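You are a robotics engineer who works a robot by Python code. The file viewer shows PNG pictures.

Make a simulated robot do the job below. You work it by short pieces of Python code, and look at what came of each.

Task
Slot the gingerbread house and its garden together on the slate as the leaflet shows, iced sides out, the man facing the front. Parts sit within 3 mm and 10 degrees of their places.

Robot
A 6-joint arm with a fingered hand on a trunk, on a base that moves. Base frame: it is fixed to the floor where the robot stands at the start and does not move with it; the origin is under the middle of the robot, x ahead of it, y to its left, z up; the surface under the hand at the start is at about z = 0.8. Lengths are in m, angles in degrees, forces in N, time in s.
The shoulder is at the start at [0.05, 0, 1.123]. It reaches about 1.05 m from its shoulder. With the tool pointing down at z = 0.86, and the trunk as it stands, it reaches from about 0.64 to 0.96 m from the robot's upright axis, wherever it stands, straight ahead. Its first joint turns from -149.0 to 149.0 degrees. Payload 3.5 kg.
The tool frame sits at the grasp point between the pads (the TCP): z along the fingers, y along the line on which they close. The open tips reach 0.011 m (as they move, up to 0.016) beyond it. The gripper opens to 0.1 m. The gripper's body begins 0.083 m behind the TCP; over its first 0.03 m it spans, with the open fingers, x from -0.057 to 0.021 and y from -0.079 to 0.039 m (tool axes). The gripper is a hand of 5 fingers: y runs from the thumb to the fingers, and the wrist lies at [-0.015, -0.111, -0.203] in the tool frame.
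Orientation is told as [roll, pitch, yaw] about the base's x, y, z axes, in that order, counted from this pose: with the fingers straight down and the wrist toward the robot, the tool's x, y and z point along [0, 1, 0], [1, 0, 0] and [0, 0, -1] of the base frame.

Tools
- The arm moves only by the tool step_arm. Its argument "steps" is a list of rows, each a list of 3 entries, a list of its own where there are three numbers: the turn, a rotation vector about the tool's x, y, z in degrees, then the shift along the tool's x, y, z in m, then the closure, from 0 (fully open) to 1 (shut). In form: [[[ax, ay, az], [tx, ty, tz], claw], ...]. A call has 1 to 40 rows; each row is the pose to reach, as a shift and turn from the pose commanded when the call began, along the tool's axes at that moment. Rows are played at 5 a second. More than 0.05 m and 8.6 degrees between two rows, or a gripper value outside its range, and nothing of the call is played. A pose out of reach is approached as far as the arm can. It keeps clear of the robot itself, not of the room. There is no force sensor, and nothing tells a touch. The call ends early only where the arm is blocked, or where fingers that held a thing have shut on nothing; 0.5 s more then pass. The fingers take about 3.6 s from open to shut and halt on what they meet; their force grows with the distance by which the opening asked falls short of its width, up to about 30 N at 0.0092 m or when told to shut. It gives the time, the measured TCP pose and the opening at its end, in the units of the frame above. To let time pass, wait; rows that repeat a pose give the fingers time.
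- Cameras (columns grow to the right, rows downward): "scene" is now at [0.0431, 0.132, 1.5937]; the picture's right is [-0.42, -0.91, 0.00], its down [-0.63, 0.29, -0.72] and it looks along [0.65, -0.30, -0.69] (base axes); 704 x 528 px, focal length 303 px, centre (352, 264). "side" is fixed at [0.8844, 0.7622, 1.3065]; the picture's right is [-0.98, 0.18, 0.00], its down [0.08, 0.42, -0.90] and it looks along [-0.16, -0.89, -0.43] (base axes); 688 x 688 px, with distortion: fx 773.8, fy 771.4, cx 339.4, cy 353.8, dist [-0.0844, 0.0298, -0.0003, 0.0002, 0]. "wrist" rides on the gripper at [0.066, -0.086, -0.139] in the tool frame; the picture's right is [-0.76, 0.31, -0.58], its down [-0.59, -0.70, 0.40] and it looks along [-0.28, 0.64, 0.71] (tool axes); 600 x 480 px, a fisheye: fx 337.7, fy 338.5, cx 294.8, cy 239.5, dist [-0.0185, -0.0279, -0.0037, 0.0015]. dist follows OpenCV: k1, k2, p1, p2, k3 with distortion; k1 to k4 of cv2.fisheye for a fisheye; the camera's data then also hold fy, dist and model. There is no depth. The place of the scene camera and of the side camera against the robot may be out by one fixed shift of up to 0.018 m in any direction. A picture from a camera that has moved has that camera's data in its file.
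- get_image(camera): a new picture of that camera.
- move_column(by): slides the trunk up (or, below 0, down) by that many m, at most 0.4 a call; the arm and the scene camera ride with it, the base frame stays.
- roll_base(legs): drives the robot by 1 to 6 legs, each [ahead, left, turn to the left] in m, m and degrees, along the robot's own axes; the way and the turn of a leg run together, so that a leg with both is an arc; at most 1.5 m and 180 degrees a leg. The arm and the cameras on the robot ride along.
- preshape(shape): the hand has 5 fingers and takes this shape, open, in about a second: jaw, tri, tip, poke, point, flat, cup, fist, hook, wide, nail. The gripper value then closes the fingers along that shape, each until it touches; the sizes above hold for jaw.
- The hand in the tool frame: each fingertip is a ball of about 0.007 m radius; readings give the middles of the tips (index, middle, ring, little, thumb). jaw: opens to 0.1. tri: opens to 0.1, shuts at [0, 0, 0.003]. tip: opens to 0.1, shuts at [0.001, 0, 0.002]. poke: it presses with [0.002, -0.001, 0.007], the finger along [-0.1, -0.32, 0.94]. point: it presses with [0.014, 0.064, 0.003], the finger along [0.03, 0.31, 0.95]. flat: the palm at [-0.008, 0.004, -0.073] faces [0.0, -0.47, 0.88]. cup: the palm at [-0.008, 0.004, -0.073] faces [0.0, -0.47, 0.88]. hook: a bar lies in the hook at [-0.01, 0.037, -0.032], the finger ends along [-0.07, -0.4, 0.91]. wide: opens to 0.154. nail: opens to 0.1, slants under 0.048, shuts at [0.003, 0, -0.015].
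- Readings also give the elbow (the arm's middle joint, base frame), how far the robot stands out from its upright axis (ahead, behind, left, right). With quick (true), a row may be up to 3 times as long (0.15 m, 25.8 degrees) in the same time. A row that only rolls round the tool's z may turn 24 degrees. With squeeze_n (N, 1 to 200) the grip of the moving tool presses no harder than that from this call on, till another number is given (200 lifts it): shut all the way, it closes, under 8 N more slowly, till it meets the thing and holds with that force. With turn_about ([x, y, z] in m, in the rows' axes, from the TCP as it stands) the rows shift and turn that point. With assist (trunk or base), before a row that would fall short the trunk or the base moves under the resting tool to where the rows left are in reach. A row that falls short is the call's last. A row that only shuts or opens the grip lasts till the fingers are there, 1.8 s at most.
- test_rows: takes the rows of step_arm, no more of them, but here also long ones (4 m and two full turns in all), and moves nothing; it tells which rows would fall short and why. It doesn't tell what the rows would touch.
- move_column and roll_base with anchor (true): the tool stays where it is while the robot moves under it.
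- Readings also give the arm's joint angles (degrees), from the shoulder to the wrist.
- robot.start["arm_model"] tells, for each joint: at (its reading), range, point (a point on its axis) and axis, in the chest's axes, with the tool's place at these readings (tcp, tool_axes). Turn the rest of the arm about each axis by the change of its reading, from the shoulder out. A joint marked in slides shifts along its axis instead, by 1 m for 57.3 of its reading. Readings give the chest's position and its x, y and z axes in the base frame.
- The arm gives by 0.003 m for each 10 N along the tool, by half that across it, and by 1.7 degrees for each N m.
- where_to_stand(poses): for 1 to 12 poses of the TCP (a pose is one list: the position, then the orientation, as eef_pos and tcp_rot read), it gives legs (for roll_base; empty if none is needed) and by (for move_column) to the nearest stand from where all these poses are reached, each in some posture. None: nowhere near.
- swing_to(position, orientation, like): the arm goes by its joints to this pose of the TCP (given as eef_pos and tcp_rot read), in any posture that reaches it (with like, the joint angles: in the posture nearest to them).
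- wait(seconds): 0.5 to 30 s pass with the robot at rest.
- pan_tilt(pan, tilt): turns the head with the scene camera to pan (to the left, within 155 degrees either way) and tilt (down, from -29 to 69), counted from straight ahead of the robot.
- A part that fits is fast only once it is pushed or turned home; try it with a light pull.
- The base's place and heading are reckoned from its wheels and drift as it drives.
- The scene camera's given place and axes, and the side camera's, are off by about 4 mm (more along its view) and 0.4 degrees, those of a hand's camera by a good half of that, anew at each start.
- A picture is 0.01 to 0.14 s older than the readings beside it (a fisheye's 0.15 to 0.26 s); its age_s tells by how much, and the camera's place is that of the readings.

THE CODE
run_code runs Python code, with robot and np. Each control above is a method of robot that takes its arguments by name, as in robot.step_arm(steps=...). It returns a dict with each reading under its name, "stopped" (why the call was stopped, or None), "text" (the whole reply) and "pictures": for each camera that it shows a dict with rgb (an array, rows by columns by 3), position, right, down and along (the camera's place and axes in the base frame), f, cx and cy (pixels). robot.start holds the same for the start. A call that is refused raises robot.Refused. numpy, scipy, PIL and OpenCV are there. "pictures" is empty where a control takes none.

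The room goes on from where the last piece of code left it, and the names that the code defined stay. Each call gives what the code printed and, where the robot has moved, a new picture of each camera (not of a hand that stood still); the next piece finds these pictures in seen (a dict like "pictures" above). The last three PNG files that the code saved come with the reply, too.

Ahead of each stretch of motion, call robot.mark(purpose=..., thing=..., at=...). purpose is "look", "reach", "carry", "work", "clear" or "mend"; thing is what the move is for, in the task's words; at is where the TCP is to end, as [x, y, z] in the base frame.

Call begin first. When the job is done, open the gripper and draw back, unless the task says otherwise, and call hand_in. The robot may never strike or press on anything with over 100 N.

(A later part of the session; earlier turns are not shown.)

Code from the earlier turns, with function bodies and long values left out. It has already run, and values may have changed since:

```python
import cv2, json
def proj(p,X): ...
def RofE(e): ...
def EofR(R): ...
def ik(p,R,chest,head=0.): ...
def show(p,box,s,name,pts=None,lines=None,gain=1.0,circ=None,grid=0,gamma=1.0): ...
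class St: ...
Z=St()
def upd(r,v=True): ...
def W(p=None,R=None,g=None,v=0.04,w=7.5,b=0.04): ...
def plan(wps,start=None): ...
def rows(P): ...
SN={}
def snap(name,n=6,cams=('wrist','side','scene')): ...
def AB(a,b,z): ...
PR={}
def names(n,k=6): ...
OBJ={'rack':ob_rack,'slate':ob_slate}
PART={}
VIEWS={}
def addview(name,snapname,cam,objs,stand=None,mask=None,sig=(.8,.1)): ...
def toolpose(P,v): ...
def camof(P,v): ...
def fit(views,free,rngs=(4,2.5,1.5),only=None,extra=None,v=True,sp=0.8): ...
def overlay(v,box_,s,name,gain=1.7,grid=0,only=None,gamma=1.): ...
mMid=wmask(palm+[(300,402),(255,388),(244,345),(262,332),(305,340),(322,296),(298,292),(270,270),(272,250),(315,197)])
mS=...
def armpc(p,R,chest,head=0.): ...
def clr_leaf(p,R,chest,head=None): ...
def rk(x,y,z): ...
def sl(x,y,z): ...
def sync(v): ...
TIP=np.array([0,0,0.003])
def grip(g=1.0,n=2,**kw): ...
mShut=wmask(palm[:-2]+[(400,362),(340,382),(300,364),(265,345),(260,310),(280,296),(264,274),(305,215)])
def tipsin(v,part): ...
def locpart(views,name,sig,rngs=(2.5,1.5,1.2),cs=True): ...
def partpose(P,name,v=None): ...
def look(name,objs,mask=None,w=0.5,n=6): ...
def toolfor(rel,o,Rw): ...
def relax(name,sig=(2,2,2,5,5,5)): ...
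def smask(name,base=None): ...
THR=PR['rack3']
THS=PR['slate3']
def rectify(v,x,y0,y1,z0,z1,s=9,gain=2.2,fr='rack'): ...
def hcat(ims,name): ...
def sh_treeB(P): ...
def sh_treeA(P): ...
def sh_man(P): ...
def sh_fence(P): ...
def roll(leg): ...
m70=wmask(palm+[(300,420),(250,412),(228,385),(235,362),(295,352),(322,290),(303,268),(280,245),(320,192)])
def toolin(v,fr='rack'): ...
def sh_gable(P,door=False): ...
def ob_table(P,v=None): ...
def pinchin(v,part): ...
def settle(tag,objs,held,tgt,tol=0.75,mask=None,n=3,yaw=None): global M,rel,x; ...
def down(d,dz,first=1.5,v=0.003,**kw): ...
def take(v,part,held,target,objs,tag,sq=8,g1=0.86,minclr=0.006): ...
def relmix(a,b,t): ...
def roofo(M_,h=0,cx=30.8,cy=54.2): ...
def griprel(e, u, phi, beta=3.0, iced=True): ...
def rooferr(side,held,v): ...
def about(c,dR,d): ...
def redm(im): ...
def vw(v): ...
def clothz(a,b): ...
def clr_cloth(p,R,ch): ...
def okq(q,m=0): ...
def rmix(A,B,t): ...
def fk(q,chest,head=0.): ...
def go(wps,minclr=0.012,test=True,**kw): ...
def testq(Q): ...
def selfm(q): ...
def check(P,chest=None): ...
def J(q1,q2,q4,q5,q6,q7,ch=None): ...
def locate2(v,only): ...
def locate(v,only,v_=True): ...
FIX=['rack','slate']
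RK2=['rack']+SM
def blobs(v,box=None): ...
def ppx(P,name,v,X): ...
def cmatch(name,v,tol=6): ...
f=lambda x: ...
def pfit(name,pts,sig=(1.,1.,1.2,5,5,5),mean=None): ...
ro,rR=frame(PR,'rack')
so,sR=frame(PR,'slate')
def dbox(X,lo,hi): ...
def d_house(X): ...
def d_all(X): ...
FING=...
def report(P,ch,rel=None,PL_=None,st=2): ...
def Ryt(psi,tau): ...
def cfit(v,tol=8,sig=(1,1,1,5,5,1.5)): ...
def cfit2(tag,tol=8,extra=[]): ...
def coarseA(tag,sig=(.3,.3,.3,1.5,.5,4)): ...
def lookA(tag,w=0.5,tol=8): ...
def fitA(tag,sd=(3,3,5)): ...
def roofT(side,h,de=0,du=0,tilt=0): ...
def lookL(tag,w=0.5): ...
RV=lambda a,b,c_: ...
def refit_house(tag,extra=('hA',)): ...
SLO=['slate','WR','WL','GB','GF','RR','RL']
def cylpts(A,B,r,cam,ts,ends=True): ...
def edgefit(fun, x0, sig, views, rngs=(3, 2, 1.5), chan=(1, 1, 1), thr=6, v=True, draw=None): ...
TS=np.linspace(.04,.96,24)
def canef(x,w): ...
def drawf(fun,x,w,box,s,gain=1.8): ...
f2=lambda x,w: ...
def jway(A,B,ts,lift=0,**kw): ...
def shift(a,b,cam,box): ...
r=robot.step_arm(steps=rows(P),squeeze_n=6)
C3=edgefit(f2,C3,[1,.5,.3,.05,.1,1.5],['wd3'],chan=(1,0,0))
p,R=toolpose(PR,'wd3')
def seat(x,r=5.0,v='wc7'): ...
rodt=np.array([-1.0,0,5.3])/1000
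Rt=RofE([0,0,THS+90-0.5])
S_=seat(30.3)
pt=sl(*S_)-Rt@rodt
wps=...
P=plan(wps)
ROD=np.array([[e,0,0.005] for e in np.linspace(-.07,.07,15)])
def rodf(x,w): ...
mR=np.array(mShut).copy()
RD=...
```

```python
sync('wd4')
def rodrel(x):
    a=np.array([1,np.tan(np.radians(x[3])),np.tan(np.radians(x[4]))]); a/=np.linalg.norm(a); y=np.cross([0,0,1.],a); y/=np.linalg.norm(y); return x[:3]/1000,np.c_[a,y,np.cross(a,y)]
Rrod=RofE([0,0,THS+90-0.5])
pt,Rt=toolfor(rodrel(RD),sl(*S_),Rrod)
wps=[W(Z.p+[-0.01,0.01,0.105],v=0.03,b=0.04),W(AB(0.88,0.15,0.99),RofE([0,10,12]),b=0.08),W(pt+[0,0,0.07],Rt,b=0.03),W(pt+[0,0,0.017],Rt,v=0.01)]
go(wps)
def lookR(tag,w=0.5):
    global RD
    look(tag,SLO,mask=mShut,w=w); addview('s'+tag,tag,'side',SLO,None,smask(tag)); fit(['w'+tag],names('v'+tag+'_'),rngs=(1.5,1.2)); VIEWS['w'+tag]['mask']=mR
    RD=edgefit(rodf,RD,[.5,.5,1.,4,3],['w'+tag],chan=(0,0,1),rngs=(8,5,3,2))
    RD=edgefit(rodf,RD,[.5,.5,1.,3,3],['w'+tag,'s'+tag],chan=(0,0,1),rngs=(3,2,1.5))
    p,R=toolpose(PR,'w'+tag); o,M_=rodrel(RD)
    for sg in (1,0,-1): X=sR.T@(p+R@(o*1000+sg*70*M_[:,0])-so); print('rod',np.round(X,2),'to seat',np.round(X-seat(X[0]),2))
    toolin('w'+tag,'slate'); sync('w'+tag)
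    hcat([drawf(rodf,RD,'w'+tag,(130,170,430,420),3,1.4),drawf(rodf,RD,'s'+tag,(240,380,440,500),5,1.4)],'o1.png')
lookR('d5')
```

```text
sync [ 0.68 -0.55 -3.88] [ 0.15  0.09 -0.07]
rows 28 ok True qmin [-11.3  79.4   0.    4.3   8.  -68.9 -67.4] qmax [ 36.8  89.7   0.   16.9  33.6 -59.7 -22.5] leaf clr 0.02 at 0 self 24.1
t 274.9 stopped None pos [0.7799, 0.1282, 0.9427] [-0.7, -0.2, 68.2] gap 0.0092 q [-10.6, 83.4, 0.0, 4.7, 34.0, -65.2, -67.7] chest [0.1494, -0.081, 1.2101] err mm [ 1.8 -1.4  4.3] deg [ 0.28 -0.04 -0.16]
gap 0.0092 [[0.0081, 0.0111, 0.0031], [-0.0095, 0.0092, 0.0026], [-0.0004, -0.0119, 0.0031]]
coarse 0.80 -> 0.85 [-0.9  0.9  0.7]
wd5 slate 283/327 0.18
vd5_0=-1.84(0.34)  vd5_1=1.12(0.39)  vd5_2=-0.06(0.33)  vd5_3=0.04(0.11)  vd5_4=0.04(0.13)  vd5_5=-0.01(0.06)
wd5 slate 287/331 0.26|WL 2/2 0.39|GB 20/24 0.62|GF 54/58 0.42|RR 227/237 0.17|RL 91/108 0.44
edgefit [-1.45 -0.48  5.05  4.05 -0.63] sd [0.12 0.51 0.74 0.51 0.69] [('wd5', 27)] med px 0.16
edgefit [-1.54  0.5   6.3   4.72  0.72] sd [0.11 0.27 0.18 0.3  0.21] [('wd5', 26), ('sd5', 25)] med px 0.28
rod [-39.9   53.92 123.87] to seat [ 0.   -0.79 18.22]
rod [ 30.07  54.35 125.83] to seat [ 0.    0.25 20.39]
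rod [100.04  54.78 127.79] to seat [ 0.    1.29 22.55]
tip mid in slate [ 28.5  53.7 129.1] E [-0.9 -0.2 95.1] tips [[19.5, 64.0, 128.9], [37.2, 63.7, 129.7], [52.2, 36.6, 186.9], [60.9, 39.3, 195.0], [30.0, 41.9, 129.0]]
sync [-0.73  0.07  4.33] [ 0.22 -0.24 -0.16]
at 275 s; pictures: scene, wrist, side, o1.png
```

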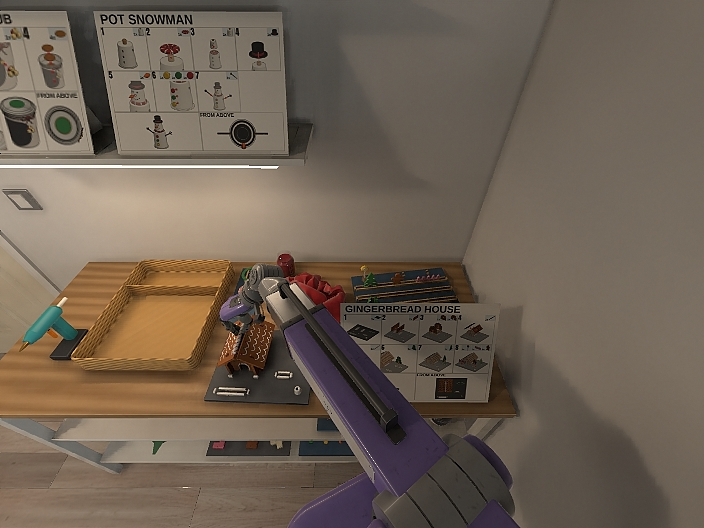

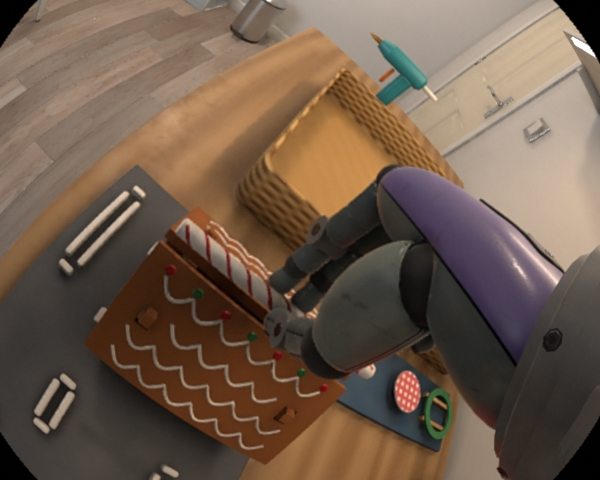

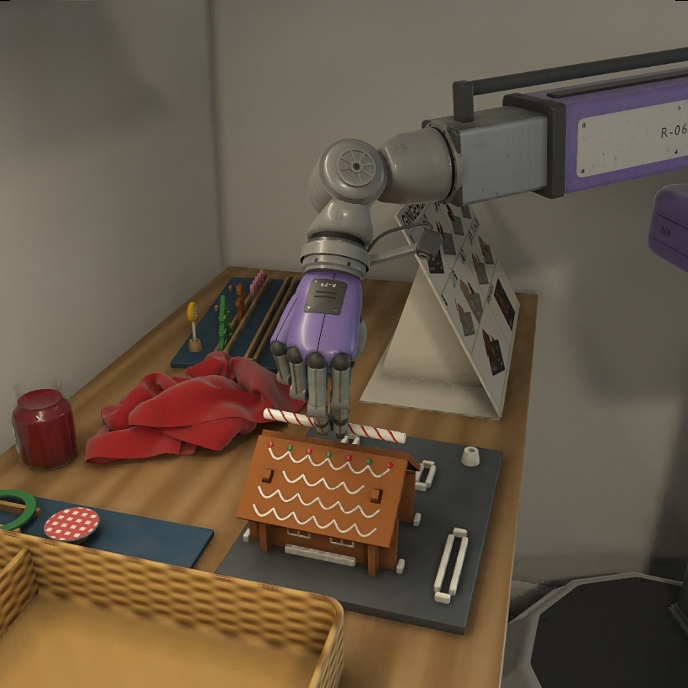

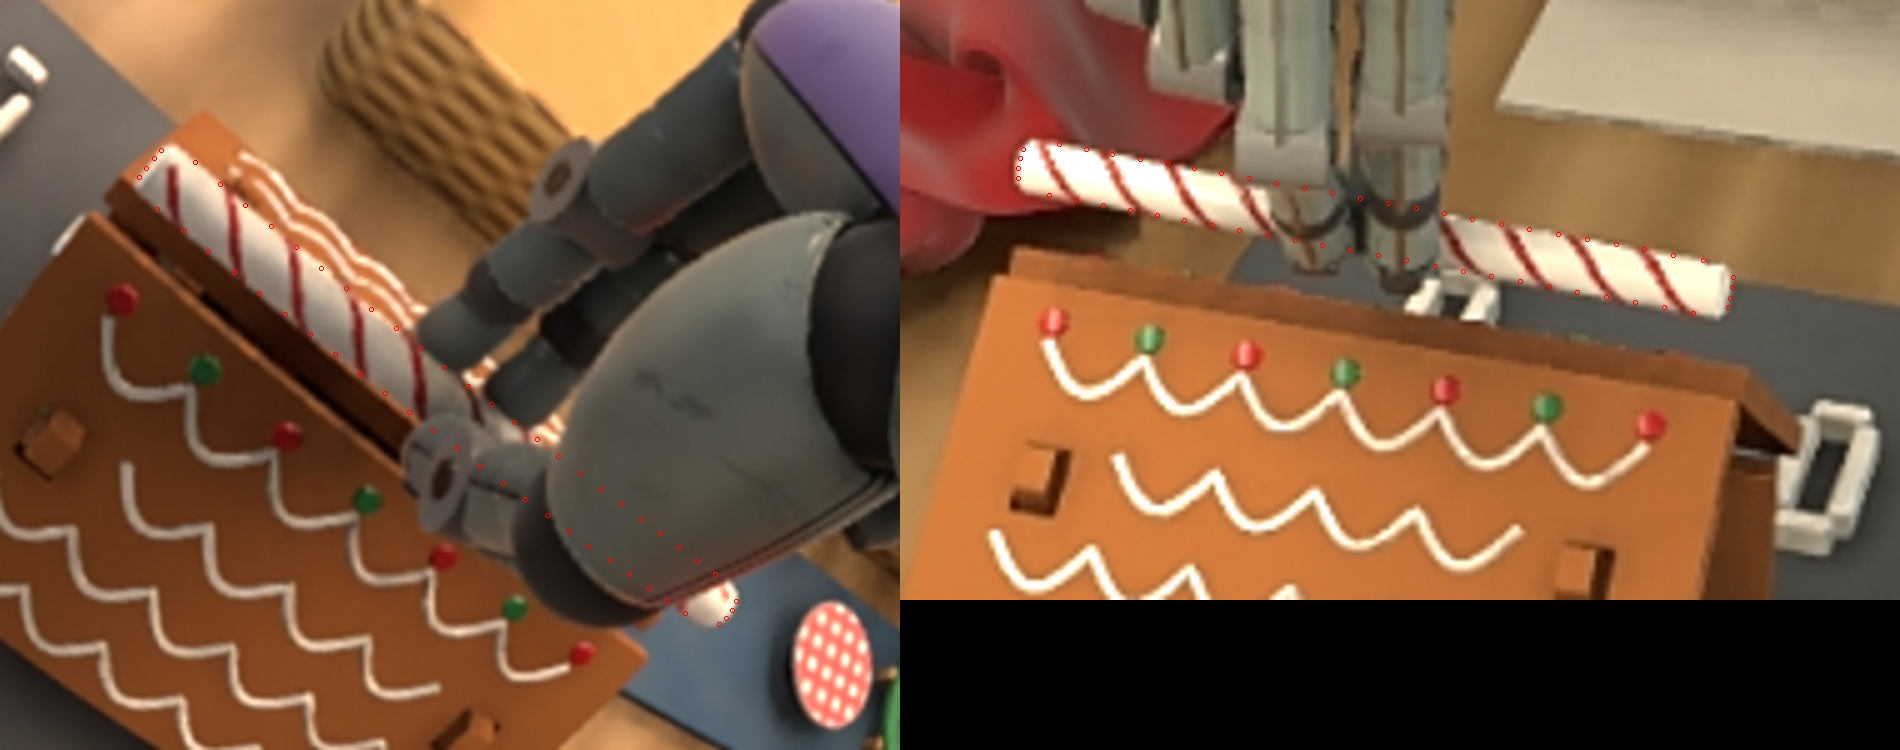

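```python
p1,R1=toolfor(rodrel(RD),sl(*(S_+[0,0,8])),Rrod); p2,_=toolfor(rodrel(RD),sl(*(S_+[0,0,1.2])),Rrod)
go([W(p1,R1,v=0.005,w=1,b=0.003),W(p2,R1,v=0.002)])
lookR('d6')
```

```text
rows 8 ok True qmin [-11.2  81.5   0.    4.7  33.8 -64.8 -67.3] qmax [-11.   83.3   0.    5.1  34.5 -64.1 -66.8] leaf clr 0.105 at 7 self 27.1
t 277.1 stopped None pos [0.7794, 0.1278, 0.9232] [0.7, -0.2, 67.6] gap 0.0093 q [-10.3, 81.5, 0.0, 5.0, 34.8, -64.5, -67.9] chest [0.1494, -0.0809, 1.2101] err mm [ 1.8 -1.5 -0.4] deg [ 0.13 -0.07  0.26]
gap 0.0093 [[0.0081, 0.0111, 0.0031], [-0.0095, 0.0092, 0.0026], [-0.001, -0.0097, 0.0034]]
coarse 0.80 -> 0.84 [-0.6  0.7  0.8]
wd6 slate 275/319 0.18
vd6_0=-1.59(0.30)  vd6_1=0.81(0.39)  vd6_2=0.64(0.35)  vd6_3=0.05(0.12)  vd6_4=0.06(0.13)  vd6_5=-0.02(0.06)
wd6 slate 280/323 0.26|WL 2/3 0.96|GB 17/26 0.43|GF 41/58 0.64|RR 208/237 0.13|RL 75/108 0.54
edgefit [-1.4   0.31  5.66  4.05 -0.15] sd [0.12 0.4  0.66 0.48 0.61] [('wd6', 27)] med px 0.18
edgefit [-1.4   0.39  6.02  4.52  0.31] sd [0.12 0.17 0.15 0.23 0.18] [('wd6', 27), ('sd6', 29)] med px 0.35
rod [-40.28  53.12 107.57] to seat [ 0.   -1.59  1.92]
rod [ 29.72  53.06 107.36] to seat [ 0.   -1.04  1.92]
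rod [ 99.72  52.99 107.16] to seat [ 0.   -0.5   1.92]
tip mid in slate [ 28.4  52.5 110.4] E [ 0.5 -0.3 94.5] tips [[19.4, 63.0, 110.4], [37.1, 62.5, 110.8], [53.3, 35.3, 167.6], [62.1, 37.9, 175.6], [30.1, 43.0, 109.9]]
sync [-0.86 -0.63  0.44] [ 0.09 -0.31  0.25]
at 278 s; pictures: scene, wrist, side, o1.png
```

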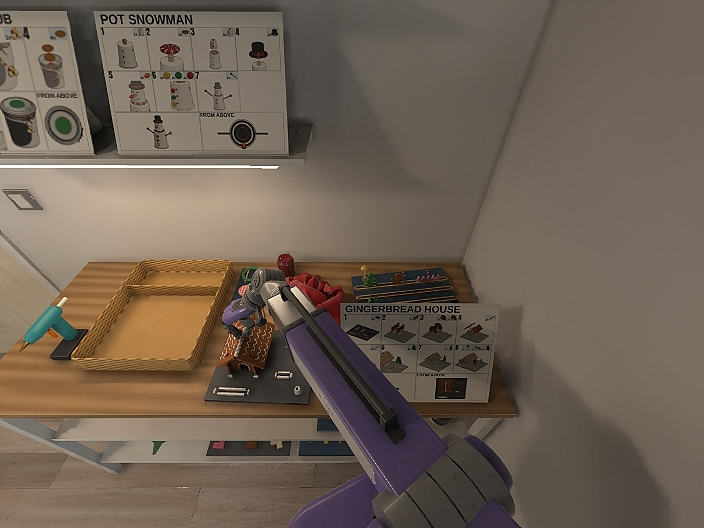

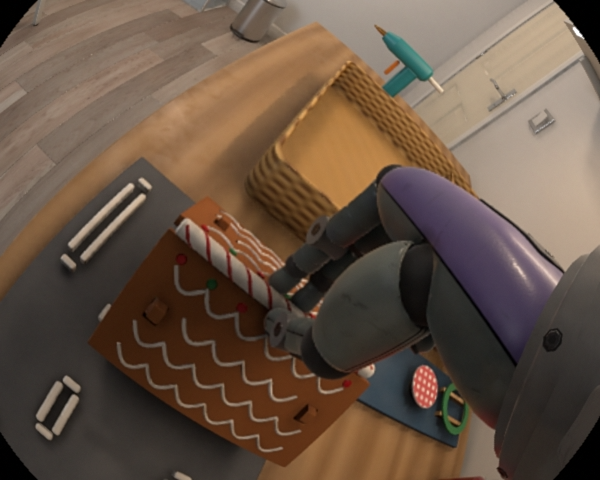

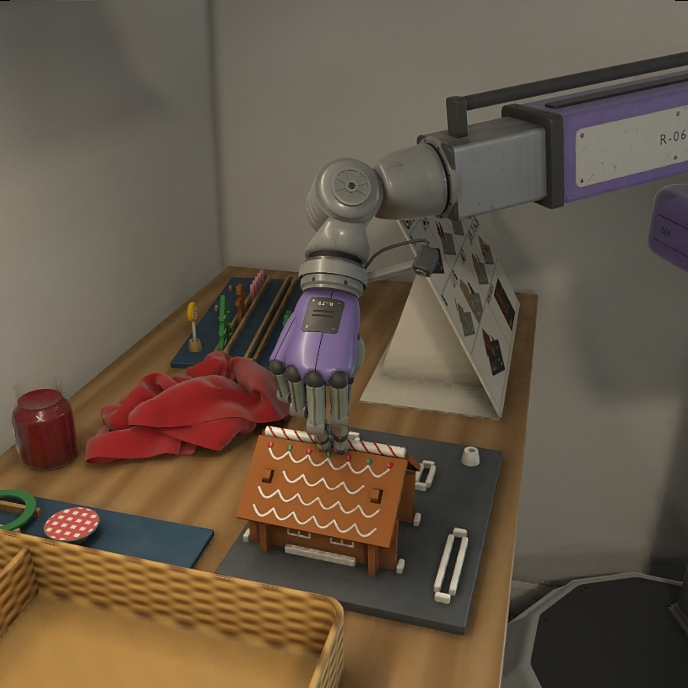

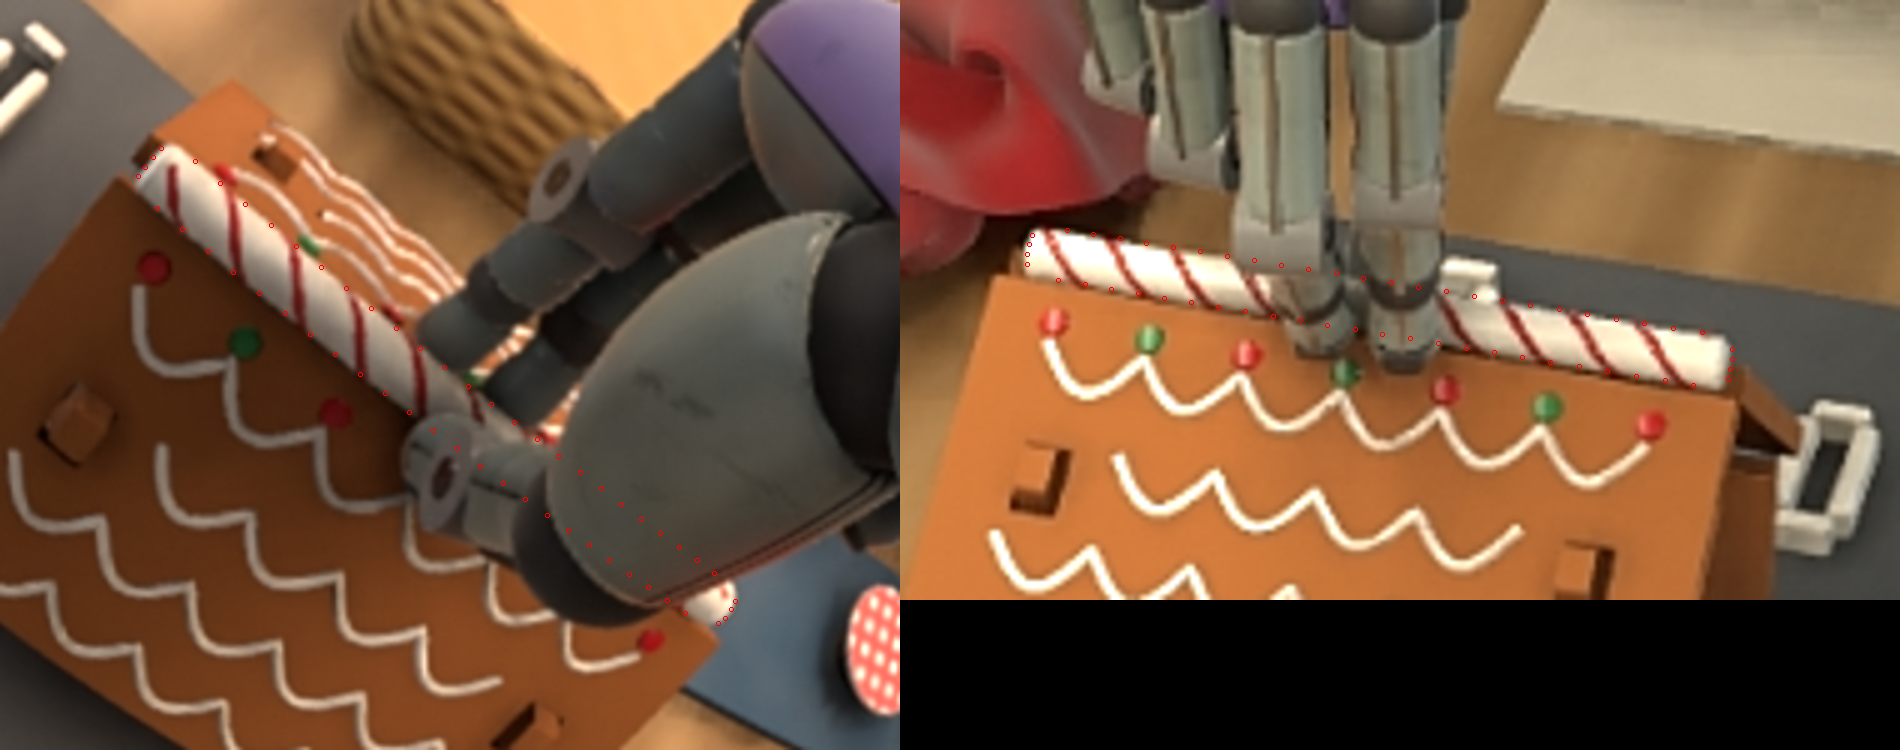

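```python
for k in ('treeA','treeB','fence'): print(k,np.round(OBJ[k](PR,'ws')[0]['polys'][0],1).tolist(),[round(PR[n],1) for n in names(k+'_')])
for z in (42,45,48,51):
  for ph in (0,-5):
    for be in range(5,30):
        R_=RofE([ph,be,THR]); p_=rk(-44.7+z*np.sin(np.radians(min(be-3,9))),135,z)-R_@TIP
        if clr_leaf(p_,R_,Z.chest)>0.008: print(z,ph,be,np.round(ik(p_,R_,Z.chest))); break
best=[]
for v in VIEWS:
    if v[0]=='w':
        c=camof(PR,v); X=rk(-44.7,135,40); U=proj(c,X)[0]; d=rR.T@(c['position']-X)*1000
        if 20<U[0]<580 and 20<U[1]<460 and np.linalg.norm(d)<330: print(v,np.round(U),np.round(d))
hcat([rectify(v,x_,95,175,0,80,s=7,gain=2.5) for v,x_ in (('wb1',-41.2),('wk',-48.2),('wT',-41.2))],'o1.png')
```

```text
treeA [[30.0, 0.0], [30.0, 8.0], [19.0, 29.0], [24.0, 29.0], [13.5, 51.0], [17.0, 51.0], [8.5, 68.0], [6.5, 68.0], [4.2, 63.0], [4.2, 36.0], [-4.2, 36.0], [-4.2, 63.0], [-6.5, 68.0], [-8.5, 68.0], [-17.0, 51.0], [-13.5, 51.0], [-24.0, 29.0], [-19.0, 29.0], [-30.0, 8.0], [-30.0, 0.0]] [np.float64(-44.7), np.float64(135.0), np.float64(-0.0), np.float64(0.0), np.float64(-0.2), np.float64(0.2)]
treeB [[0.0, 36.0], [4.2, 36.0], [4.2, 3.0], [6.2, 0.0], [30.0, 0.0], [30.0, 8.0], [19.0, 29.0], [24.0, 29.0], [13.5, 51.0], [17.0, 51.0], [0.0, 86.0], [-17.0, 51.0], [-13.5, 51.0], [-24.0, 29.0], [-19.0, 29.0], [-30.0, 8.0], [-30.0, 0.0], [-6.2, 0.0], [-4.2, 3.0], [-4.2, 36.0]] [np.float64(54.8), np.float64(125.0), np.float64(0.0), np.float64(0.0), np.float64(0.5), np.float64(-0.6)]
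fence [[45.0, 0.0], [45.0, 30.0], [40.5, 35.0], [36.0, 30.0], [36.0, 18.0], [24.8, 18.0], [24.8, 30.0], [20.2, 35.0], [15.8, 30.0], [15.8, 18.0], [4.5, 18.0], [4.5, 30.0], [0.0, 35.0], [-4.5, 30.0], [-4.5, 18.0], [-15.8, 18.0], [-15.8, 30.0], [-20.2, 35.0], [-24.8, 30.0], [-24.8, 18.0], [-36.0, 18.0], [-36.0, 30.0], [-40.5, 35.0], [-45.0, 30.0], [-45.0, 0.0]] [np.float64(54.4), np.float64(-105.1), np.float64(-0.0), np.float64(0.0), np.float64(0.9), np.float64(0.2)]
42 0 18 [ 23.  78.   0.   7.   2. -59.  -7.]
42 -5 18 [ 21.  78.   0.   7.  -3. -58.  -6.]
45 0 16 [ 23.  78.   0.   6.   3. -57.  -7.]
45 -5 16 [ 21.  78.   0.   6.  -3. -56.  -6.]
48 0 14 [ 23.  77.   0.   6.   3. -55.  -8.]
48 -5 14 [ 21.  77.   0.   6.  -3. -54.  -6.]
51 0 12 [ 23.  77.   0.   6.   3. -53.  -8.]
51 -5 13 [ 21.  78.   0.   6.  -3. -53.  -6.]
wE [135. 354.] [-37.  19. 215.]
wF [148. 337.] [ -2.  15. 169.]
wT [352. 278.] [ 130. -115.  181.]
wU [401. 261.] [ 140. -113.  125.]
wV [405. 258.] [ 142. -113.  121.]
wW [393. 267.] [ 138. -113.  130.]
wk [101. 204.] [-80. -48. 182.]
wl [ 99. 206.] [-79. -48. 182.]
wm [ 96. 216.] [-79. -49. 199.]
wb1 [246. 405.] [ 27. 129. 149.]
wb2 [255. 405.] [ 29. 128. 139.]
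wb3 [257. 407.] [ 28. 128. 141.]
wb4 [264. 410.] [ 28. 128. 148.]
wb5 [272. 414.] [ 28. 129. 157.]
at 278 s; pictures: o1.png
```

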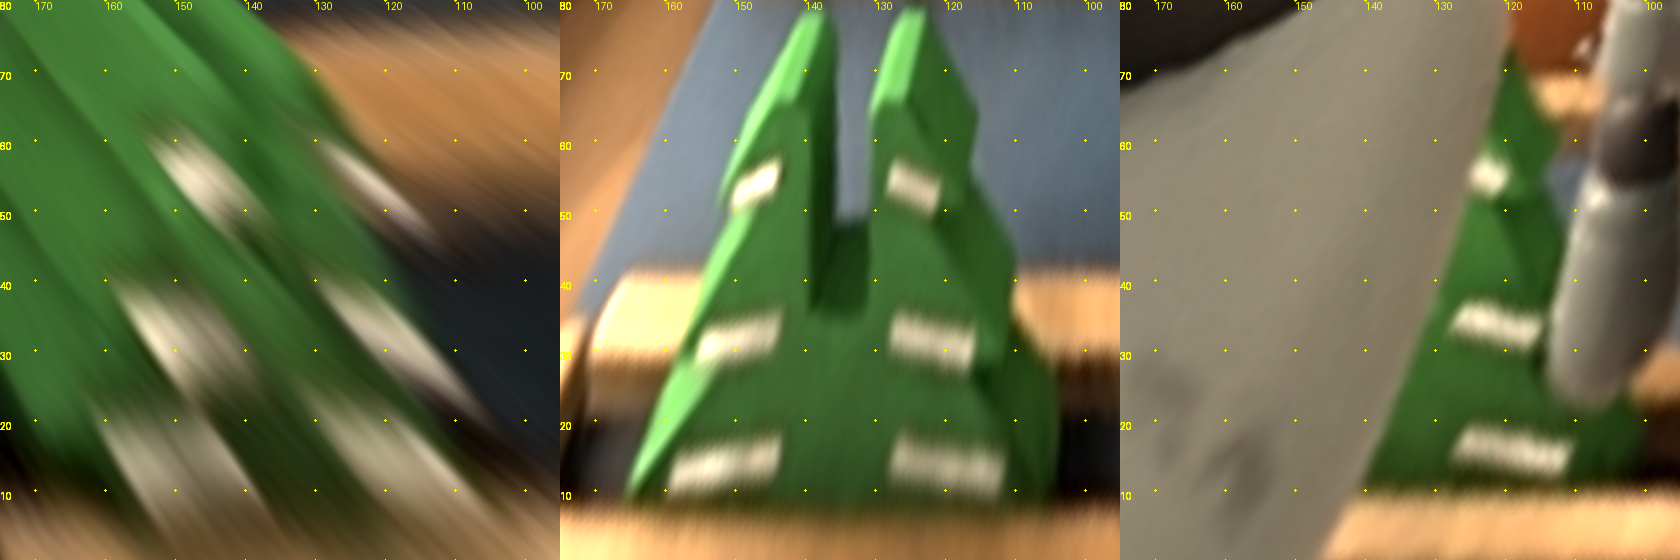

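```python
robot.mark(purpose='clear',thing='candy-cane ridge',at=(Z.p+[0,0,0.04]).tolist())
grip(0.8,1)
snap('d7',4,('wrist','side'))
Rg=RofE([0,14.5,THR]); pg=rk(-44.7,135,55)-Rg@TIP
wps=[W(Z.p+[0,0,0.045],g=0.74,v=0.02,b=0.02),W(AB(0.80,0.25,0.97),RofE([0,10,15]),b=0.08),W(pg+[0,0,0.06],Rg,b=0.03),W(pg,Rg,v=0.012)]
P=plan(wps); check(P); hm=[d_all(np.r_[p+FING@R.T,armpc(p,R,Z.chest,Z.head)]) for p,R,g in P]; print(hm); assert min(h[1] for h in hm[3:-5])>20
robot.mark(purpose='reach',thing='tree half with the top slot',at=(pg-[0,0,0.008]).tolist())
go(wps)
look('d8',RK2,mask=m70)
relax('treeA',[1,2,.5,1,3,1]); locpart(['wd8'],'treeA',[.7,.7,0,0,1.5,.5]); tipsin('wd8','treeA'); print(pinchin('wd8','treeA')[0]); toolin('wd8')
overlay('wd8',(150,200,420,430),4,'o1.png',2.0)
addview('sd8','d8','side',SLO,None,mS); addview('wd7','d7','wrist',SLO,None,mMid); locate('wd7',FIX)
rsl=lambda x,w: cylpts(so+sR@x[0:3],so+sR@x[3:6],5.03,camof(PR,w),TS)
RIDGE=edgefit(rsl,np.r_[seat(-40.3),seat(99.7)],[1.5]*6,['wd7','sd8'],chan=(0,0,1))
hcat([drawf(rsl,RIDGE,'wd7',(130,170,430,420),3,1.4),drawf(rsl,RIDGE,'sd8',(240,400,440,520),5,1.4)],'o2.png')
```

```text
t 279.1 stopped None pos [0.7793, 0.1274, 0.9228] [0.7, -0.1, 67.6] gap 0.0218 q [-10.3, 81.5, 0.0, 5.0, 34.8, -64.5, -67.9] chest [0.1494, -0.081, 1.2101] err mm [ 2.6 -1.3 -1.2] deg [-0.06  0.28  0.01]
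[[0.0083, 0.0173, 0.003], [-0.009, 0.0176, 0.0039], [-0.0235, -0.0186, -0.0445], [-0.0327, -0.0168, -0.0516], [-0.0002, -0.018, 0.0033]]
rows 21 ok True qmin [-10.9  78.1   0.    4.    2.9 -67.  -67.4] qmax [ 22.7  87.4   0.    5.6  34.6 -55.7  -7.5] leaf clr 0.013 at 20 self 25.5
[('house', 1), ('house', 14), ('house', 34), ('house', 43), ('house', 58), ('house', 76), ('leaf', 87), ('leaf', 86), ('leaf', 87), ('leaf', 86), ('leaf', 83), ('leaf', 78), ('leaf', 72), ('treeA', 52), ('treeA', 42), ('treeA', 27), ('treeA', 13), ('treeA', 1), ('treeA', 0), ('treeA', 0), ('treeA', 0)]
rows 21 ok True qmin [-10.9  78.1   0.    4.    2.9 -67.  -67.4] qmax [ 22.7  87.4   0.    5.6  34.6 -55.7  -7.5] leaf clr 0.013 at 20 self 25.5
t 283.9 stopped None pos [0.7784, -0.309, 0.8665] [0.1, 14.8, -16.6] gap 0.0274 q [23.2, 78.1, 0.0, 5.7, 3.1, -56.1, -8.0] chest [0.149, -0.0817, 1.2096] err mm [ 1.5 -1.9  0. ] deg [0.18 0.26 0.01]
gap 0.0274 [[0.0074, 0.0198, 0.0034], [-0.0086, 0.021, 0.0041], [-0.0001, -0.0214, 0.0028]]
coarse 0.57 -> 0.75 [-1.1  2.4 -0.9]
wd8 rack 708/743 0.20
vd8_0=-1.99(0.13)  vd8_1=2.08(0.10)  vd8_2=-0.67(0.24)  vd8_3=0.00(0.08)  vd8_4=-0.06(0.09)  vd8_5=-0.16(0.03)
coarse 0.59 -> 0.61 [-0.5  0.4 -0.2 -0.1]
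wd8 treeA 106/129 0.43
treeA_0=-45.03(0.33)  treeA_1=135.74(0.41)  treeA_2=-0.04(0.47)  treeA_3=0.39(0.40)  treeA_4=-0.34(0.32)  treeA_5=0.28(0.43)
tips in part frame (idx,mid,thumb) [[19.8, 6.8, 48.6], [20.7, -9.2, 47.7], [-19.9, -0.4, 60.0]]
[ 0.6734 -0.45   53.9246]
tip mid in rack [-44.6 134.9  54.2] E [ 0.1 14.7 -0. ] tips [[-25.5, 142.3, 48.8], [-24.6, 126.3, 47.8], [-49.9, 111.1, 101.3], [-47.6, 101.0, 108.3], [-65.2, 134.8, 59.8]]
coarse 0.80 -> 0.84 [-0.8  0.8  0.8]
wd7 slate 280/320 0.18
vd7_0=-1.59(0.30)  vd7_1=0.97(0.38)  vd7_2=0.58(0.34)  vd7_3=0.05(0.12)  vd7_4=0.05(0.13)  vd7_5=-0.01(0.06)
edgefit [-39.85  54.52 106.23  99.76  53.18 105.98] sd [0.12 0.17 0.24 1.5  0.31 0.32] [('wd7', 32), ('sd8', 44)] med px 0.36
at 284 s; pictures: scene, wrist, side, o1.png, o2.png
```

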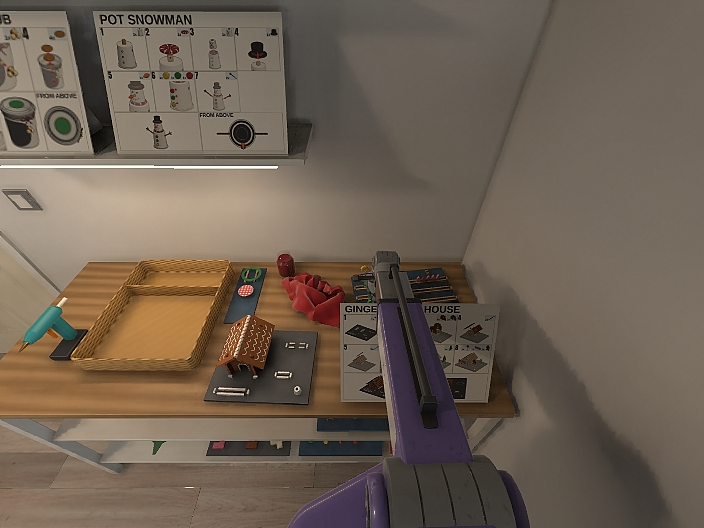

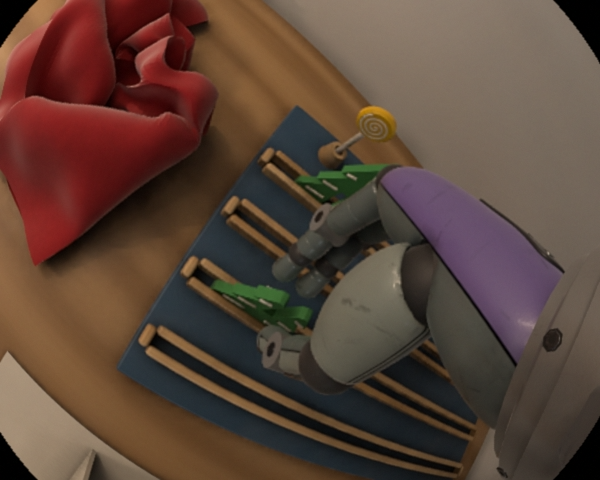

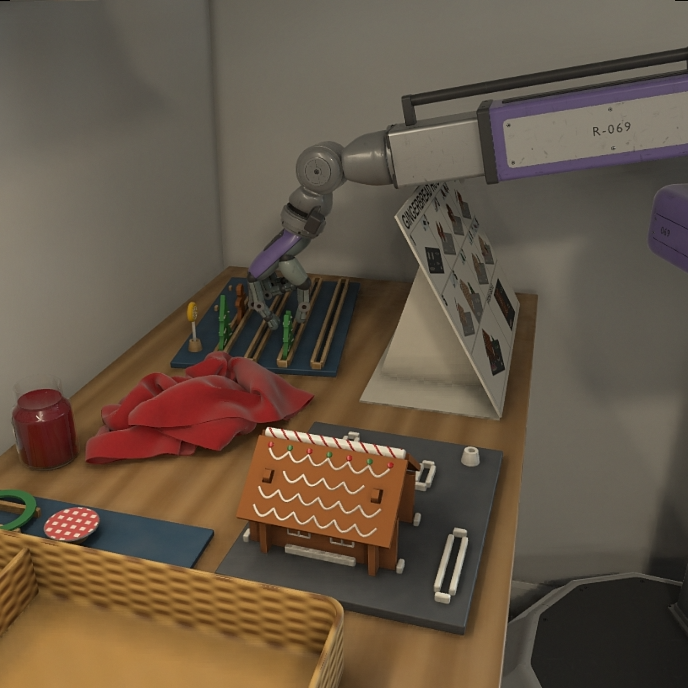

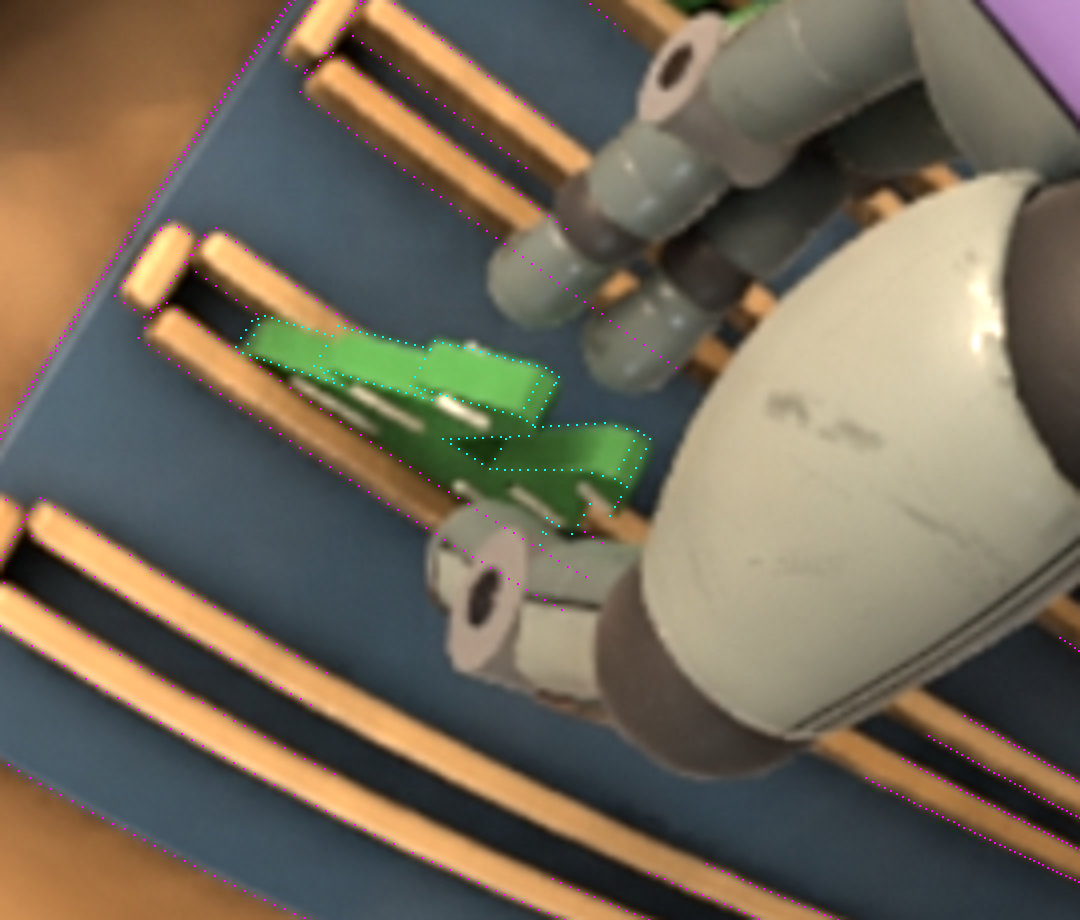

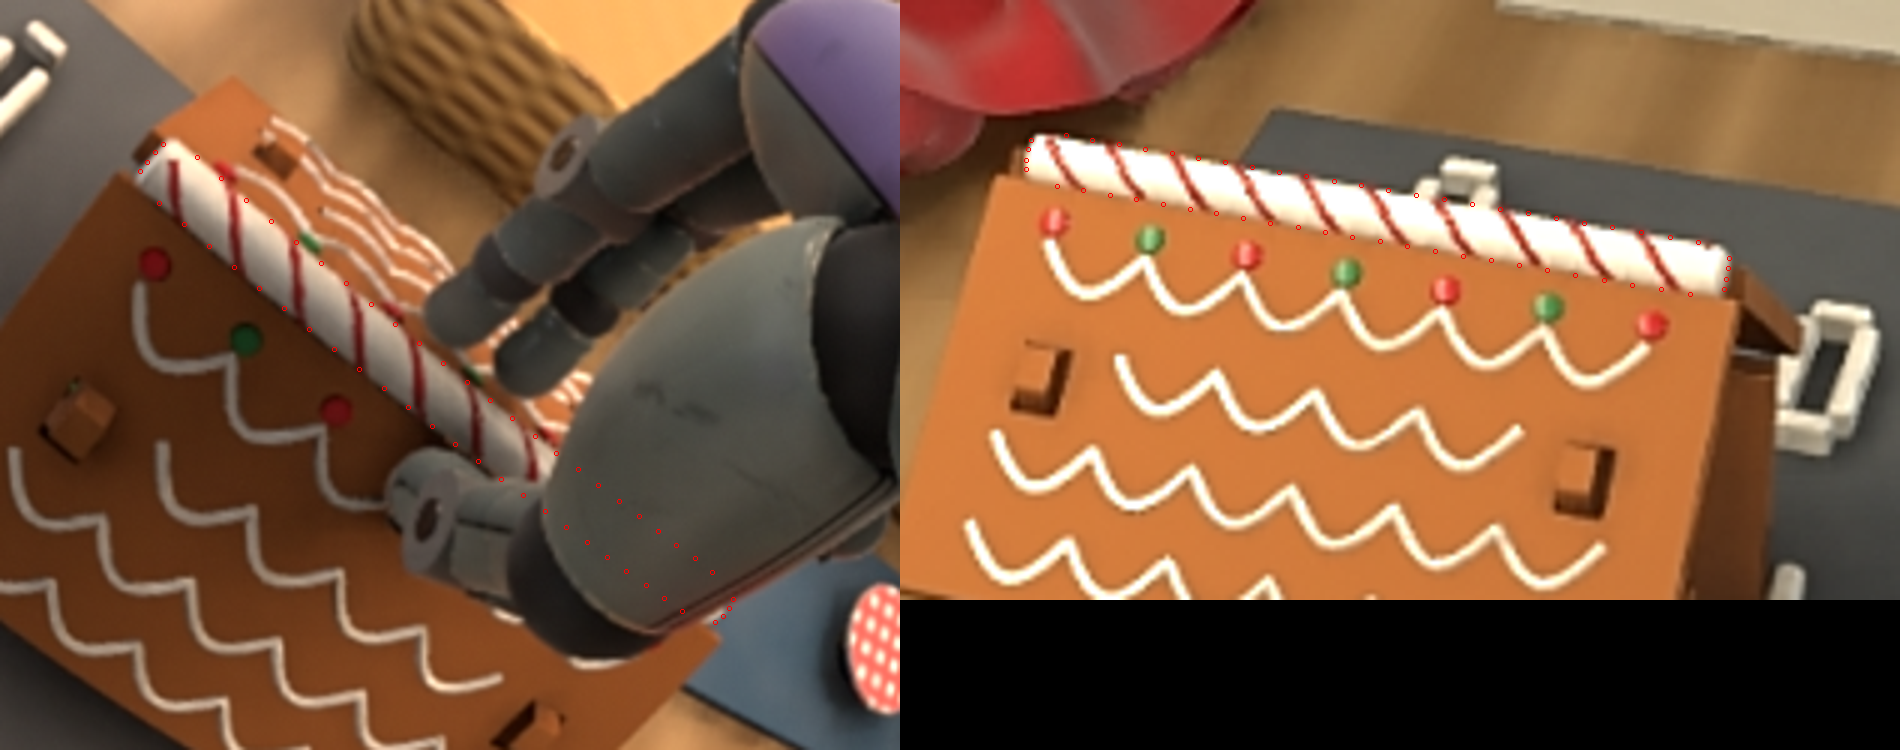

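```python
import inspect
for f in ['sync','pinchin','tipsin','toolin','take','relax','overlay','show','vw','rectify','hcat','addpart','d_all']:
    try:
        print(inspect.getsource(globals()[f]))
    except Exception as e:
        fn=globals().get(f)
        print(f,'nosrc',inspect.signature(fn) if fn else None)
print(PART['treeA'][0]); print(PART['treeB'][0]); print(TIP)
print(Z.p,EofR(Z.R),Z.g)
```

```text
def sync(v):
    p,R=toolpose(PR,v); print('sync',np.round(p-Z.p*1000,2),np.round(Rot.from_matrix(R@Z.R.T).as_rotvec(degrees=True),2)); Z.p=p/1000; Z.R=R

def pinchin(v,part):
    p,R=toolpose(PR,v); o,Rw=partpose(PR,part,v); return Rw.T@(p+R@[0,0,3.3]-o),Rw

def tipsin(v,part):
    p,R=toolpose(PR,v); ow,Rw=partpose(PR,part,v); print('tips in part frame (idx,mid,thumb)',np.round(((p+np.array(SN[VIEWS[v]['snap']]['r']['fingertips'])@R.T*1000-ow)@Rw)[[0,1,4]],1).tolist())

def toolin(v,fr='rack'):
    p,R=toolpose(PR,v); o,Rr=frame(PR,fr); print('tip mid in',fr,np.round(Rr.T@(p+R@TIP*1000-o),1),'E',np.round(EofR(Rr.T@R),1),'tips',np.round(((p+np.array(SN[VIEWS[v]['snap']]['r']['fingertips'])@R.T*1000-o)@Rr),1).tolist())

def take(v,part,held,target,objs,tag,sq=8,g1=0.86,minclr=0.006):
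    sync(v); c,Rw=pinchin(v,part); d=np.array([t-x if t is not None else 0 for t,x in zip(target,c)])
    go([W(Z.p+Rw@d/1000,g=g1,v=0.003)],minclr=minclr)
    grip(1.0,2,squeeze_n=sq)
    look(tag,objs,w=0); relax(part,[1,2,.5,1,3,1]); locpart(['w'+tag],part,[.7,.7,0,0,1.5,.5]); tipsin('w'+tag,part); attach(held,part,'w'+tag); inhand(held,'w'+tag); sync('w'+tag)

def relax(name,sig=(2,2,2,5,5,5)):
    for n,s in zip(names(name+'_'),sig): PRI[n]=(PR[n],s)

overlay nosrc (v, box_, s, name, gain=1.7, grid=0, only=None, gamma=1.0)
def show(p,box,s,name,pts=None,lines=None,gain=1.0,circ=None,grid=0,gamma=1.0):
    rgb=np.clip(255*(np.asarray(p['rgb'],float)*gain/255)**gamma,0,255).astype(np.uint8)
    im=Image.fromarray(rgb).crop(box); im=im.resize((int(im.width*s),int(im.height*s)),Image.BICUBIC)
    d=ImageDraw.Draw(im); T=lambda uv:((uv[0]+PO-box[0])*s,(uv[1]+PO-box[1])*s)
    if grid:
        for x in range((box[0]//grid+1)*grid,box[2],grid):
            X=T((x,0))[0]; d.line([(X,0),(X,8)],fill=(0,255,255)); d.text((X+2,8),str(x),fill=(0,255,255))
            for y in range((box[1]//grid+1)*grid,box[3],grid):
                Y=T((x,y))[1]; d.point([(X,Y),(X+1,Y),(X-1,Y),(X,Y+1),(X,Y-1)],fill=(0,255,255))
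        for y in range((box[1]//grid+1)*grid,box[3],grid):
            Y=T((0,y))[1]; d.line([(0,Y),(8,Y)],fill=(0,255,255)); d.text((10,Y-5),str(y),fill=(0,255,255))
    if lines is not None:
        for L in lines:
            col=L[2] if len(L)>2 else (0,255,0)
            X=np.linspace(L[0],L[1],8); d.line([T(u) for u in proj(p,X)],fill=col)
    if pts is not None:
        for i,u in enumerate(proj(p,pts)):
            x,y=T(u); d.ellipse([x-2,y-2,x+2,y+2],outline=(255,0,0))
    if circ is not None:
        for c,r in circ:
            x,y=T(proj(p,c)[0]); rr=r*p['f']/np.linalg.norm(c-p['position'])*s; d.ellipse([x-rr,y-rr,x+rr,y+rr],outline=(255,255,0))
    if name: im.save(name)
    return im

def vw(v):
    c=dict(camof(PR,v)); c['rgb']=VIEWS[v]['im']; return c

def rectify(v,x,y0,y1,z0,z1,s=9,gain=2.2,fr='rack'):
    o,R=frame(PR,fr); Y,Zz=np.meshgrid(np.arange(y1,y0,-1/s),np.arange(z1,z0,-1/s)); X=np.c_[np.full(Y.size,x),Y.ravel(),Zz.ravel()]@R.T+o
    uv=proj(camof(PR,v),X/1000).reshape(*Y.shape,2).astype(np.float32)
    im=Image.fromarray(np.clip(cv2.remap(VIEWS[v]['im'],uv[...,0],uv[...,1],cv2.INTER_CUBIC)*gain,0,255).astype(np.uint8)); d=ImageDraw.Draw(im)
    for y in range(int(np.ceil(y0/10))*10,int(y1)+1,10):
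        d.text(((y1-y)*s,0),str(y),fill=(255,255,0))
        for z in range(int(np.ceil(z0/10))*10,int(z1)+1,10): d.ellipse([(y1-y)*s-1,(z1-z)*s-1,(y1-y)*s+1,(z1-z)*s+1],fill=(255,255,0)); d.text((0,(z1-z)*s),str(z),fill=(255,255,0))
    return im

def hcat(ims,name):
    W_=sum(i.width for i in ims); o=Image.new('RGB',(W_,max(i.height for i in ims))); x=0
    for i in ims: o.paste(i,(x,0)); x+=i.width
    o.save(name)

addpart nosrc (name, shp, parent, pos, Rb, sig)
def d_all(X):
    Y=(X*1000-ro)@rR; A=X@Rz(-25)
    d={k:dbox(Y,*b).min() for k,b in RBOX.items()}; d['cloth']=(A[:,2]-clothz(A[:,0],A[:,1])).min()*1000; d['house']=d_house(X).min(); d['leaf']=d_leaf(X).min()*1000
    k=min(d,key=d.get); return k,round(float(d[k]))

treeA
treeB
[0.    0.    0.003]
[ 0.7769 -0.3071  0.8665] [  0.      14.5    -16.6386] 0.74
at 284 s; pictures: none, as the robot has not moved
```

```python
overlay('wd8',(150,100,450,400),3,'a.png')
tipsin('wd8','treeA'); print(pinchin('wd8','treeA')[0])
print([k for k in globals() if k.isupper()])
show(SN['d8']['side'],(0,0,688,688),1.3,'b.png',gain=1.2)
```

```text
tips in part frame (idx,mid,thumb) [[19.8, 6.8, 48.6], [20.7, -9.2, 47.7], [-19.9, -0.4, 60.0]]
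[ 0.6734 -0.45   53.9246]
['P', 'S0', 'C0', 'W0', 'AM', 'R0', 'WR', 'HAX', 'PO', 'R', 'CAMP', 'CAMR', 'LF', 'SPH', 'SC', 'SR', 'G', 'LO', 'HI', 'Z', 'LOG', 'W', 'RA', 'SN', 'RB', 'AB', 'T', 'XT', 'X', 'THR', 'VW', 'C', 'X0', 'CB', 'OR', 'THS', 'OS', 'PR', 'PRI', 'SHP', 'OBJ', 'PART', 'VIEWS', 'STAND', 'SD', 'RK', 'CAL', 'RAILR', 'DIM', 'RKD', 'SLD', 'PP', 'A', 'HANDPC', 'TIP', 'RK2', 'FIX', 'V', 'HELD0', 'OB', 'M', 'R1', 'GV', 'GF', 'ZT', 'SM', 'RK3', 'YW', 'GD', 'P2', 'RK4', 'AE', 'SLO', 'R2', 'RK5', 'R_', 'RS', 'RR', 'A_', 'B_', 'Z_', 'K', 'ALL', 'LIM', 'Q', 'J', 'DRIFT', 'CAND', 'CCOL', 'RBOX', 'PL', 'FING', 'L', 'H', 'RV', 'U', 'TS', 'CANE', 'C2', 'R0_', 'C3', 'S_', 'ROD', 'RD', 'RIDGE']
at 284 s; pictures: a.png, b.png
```

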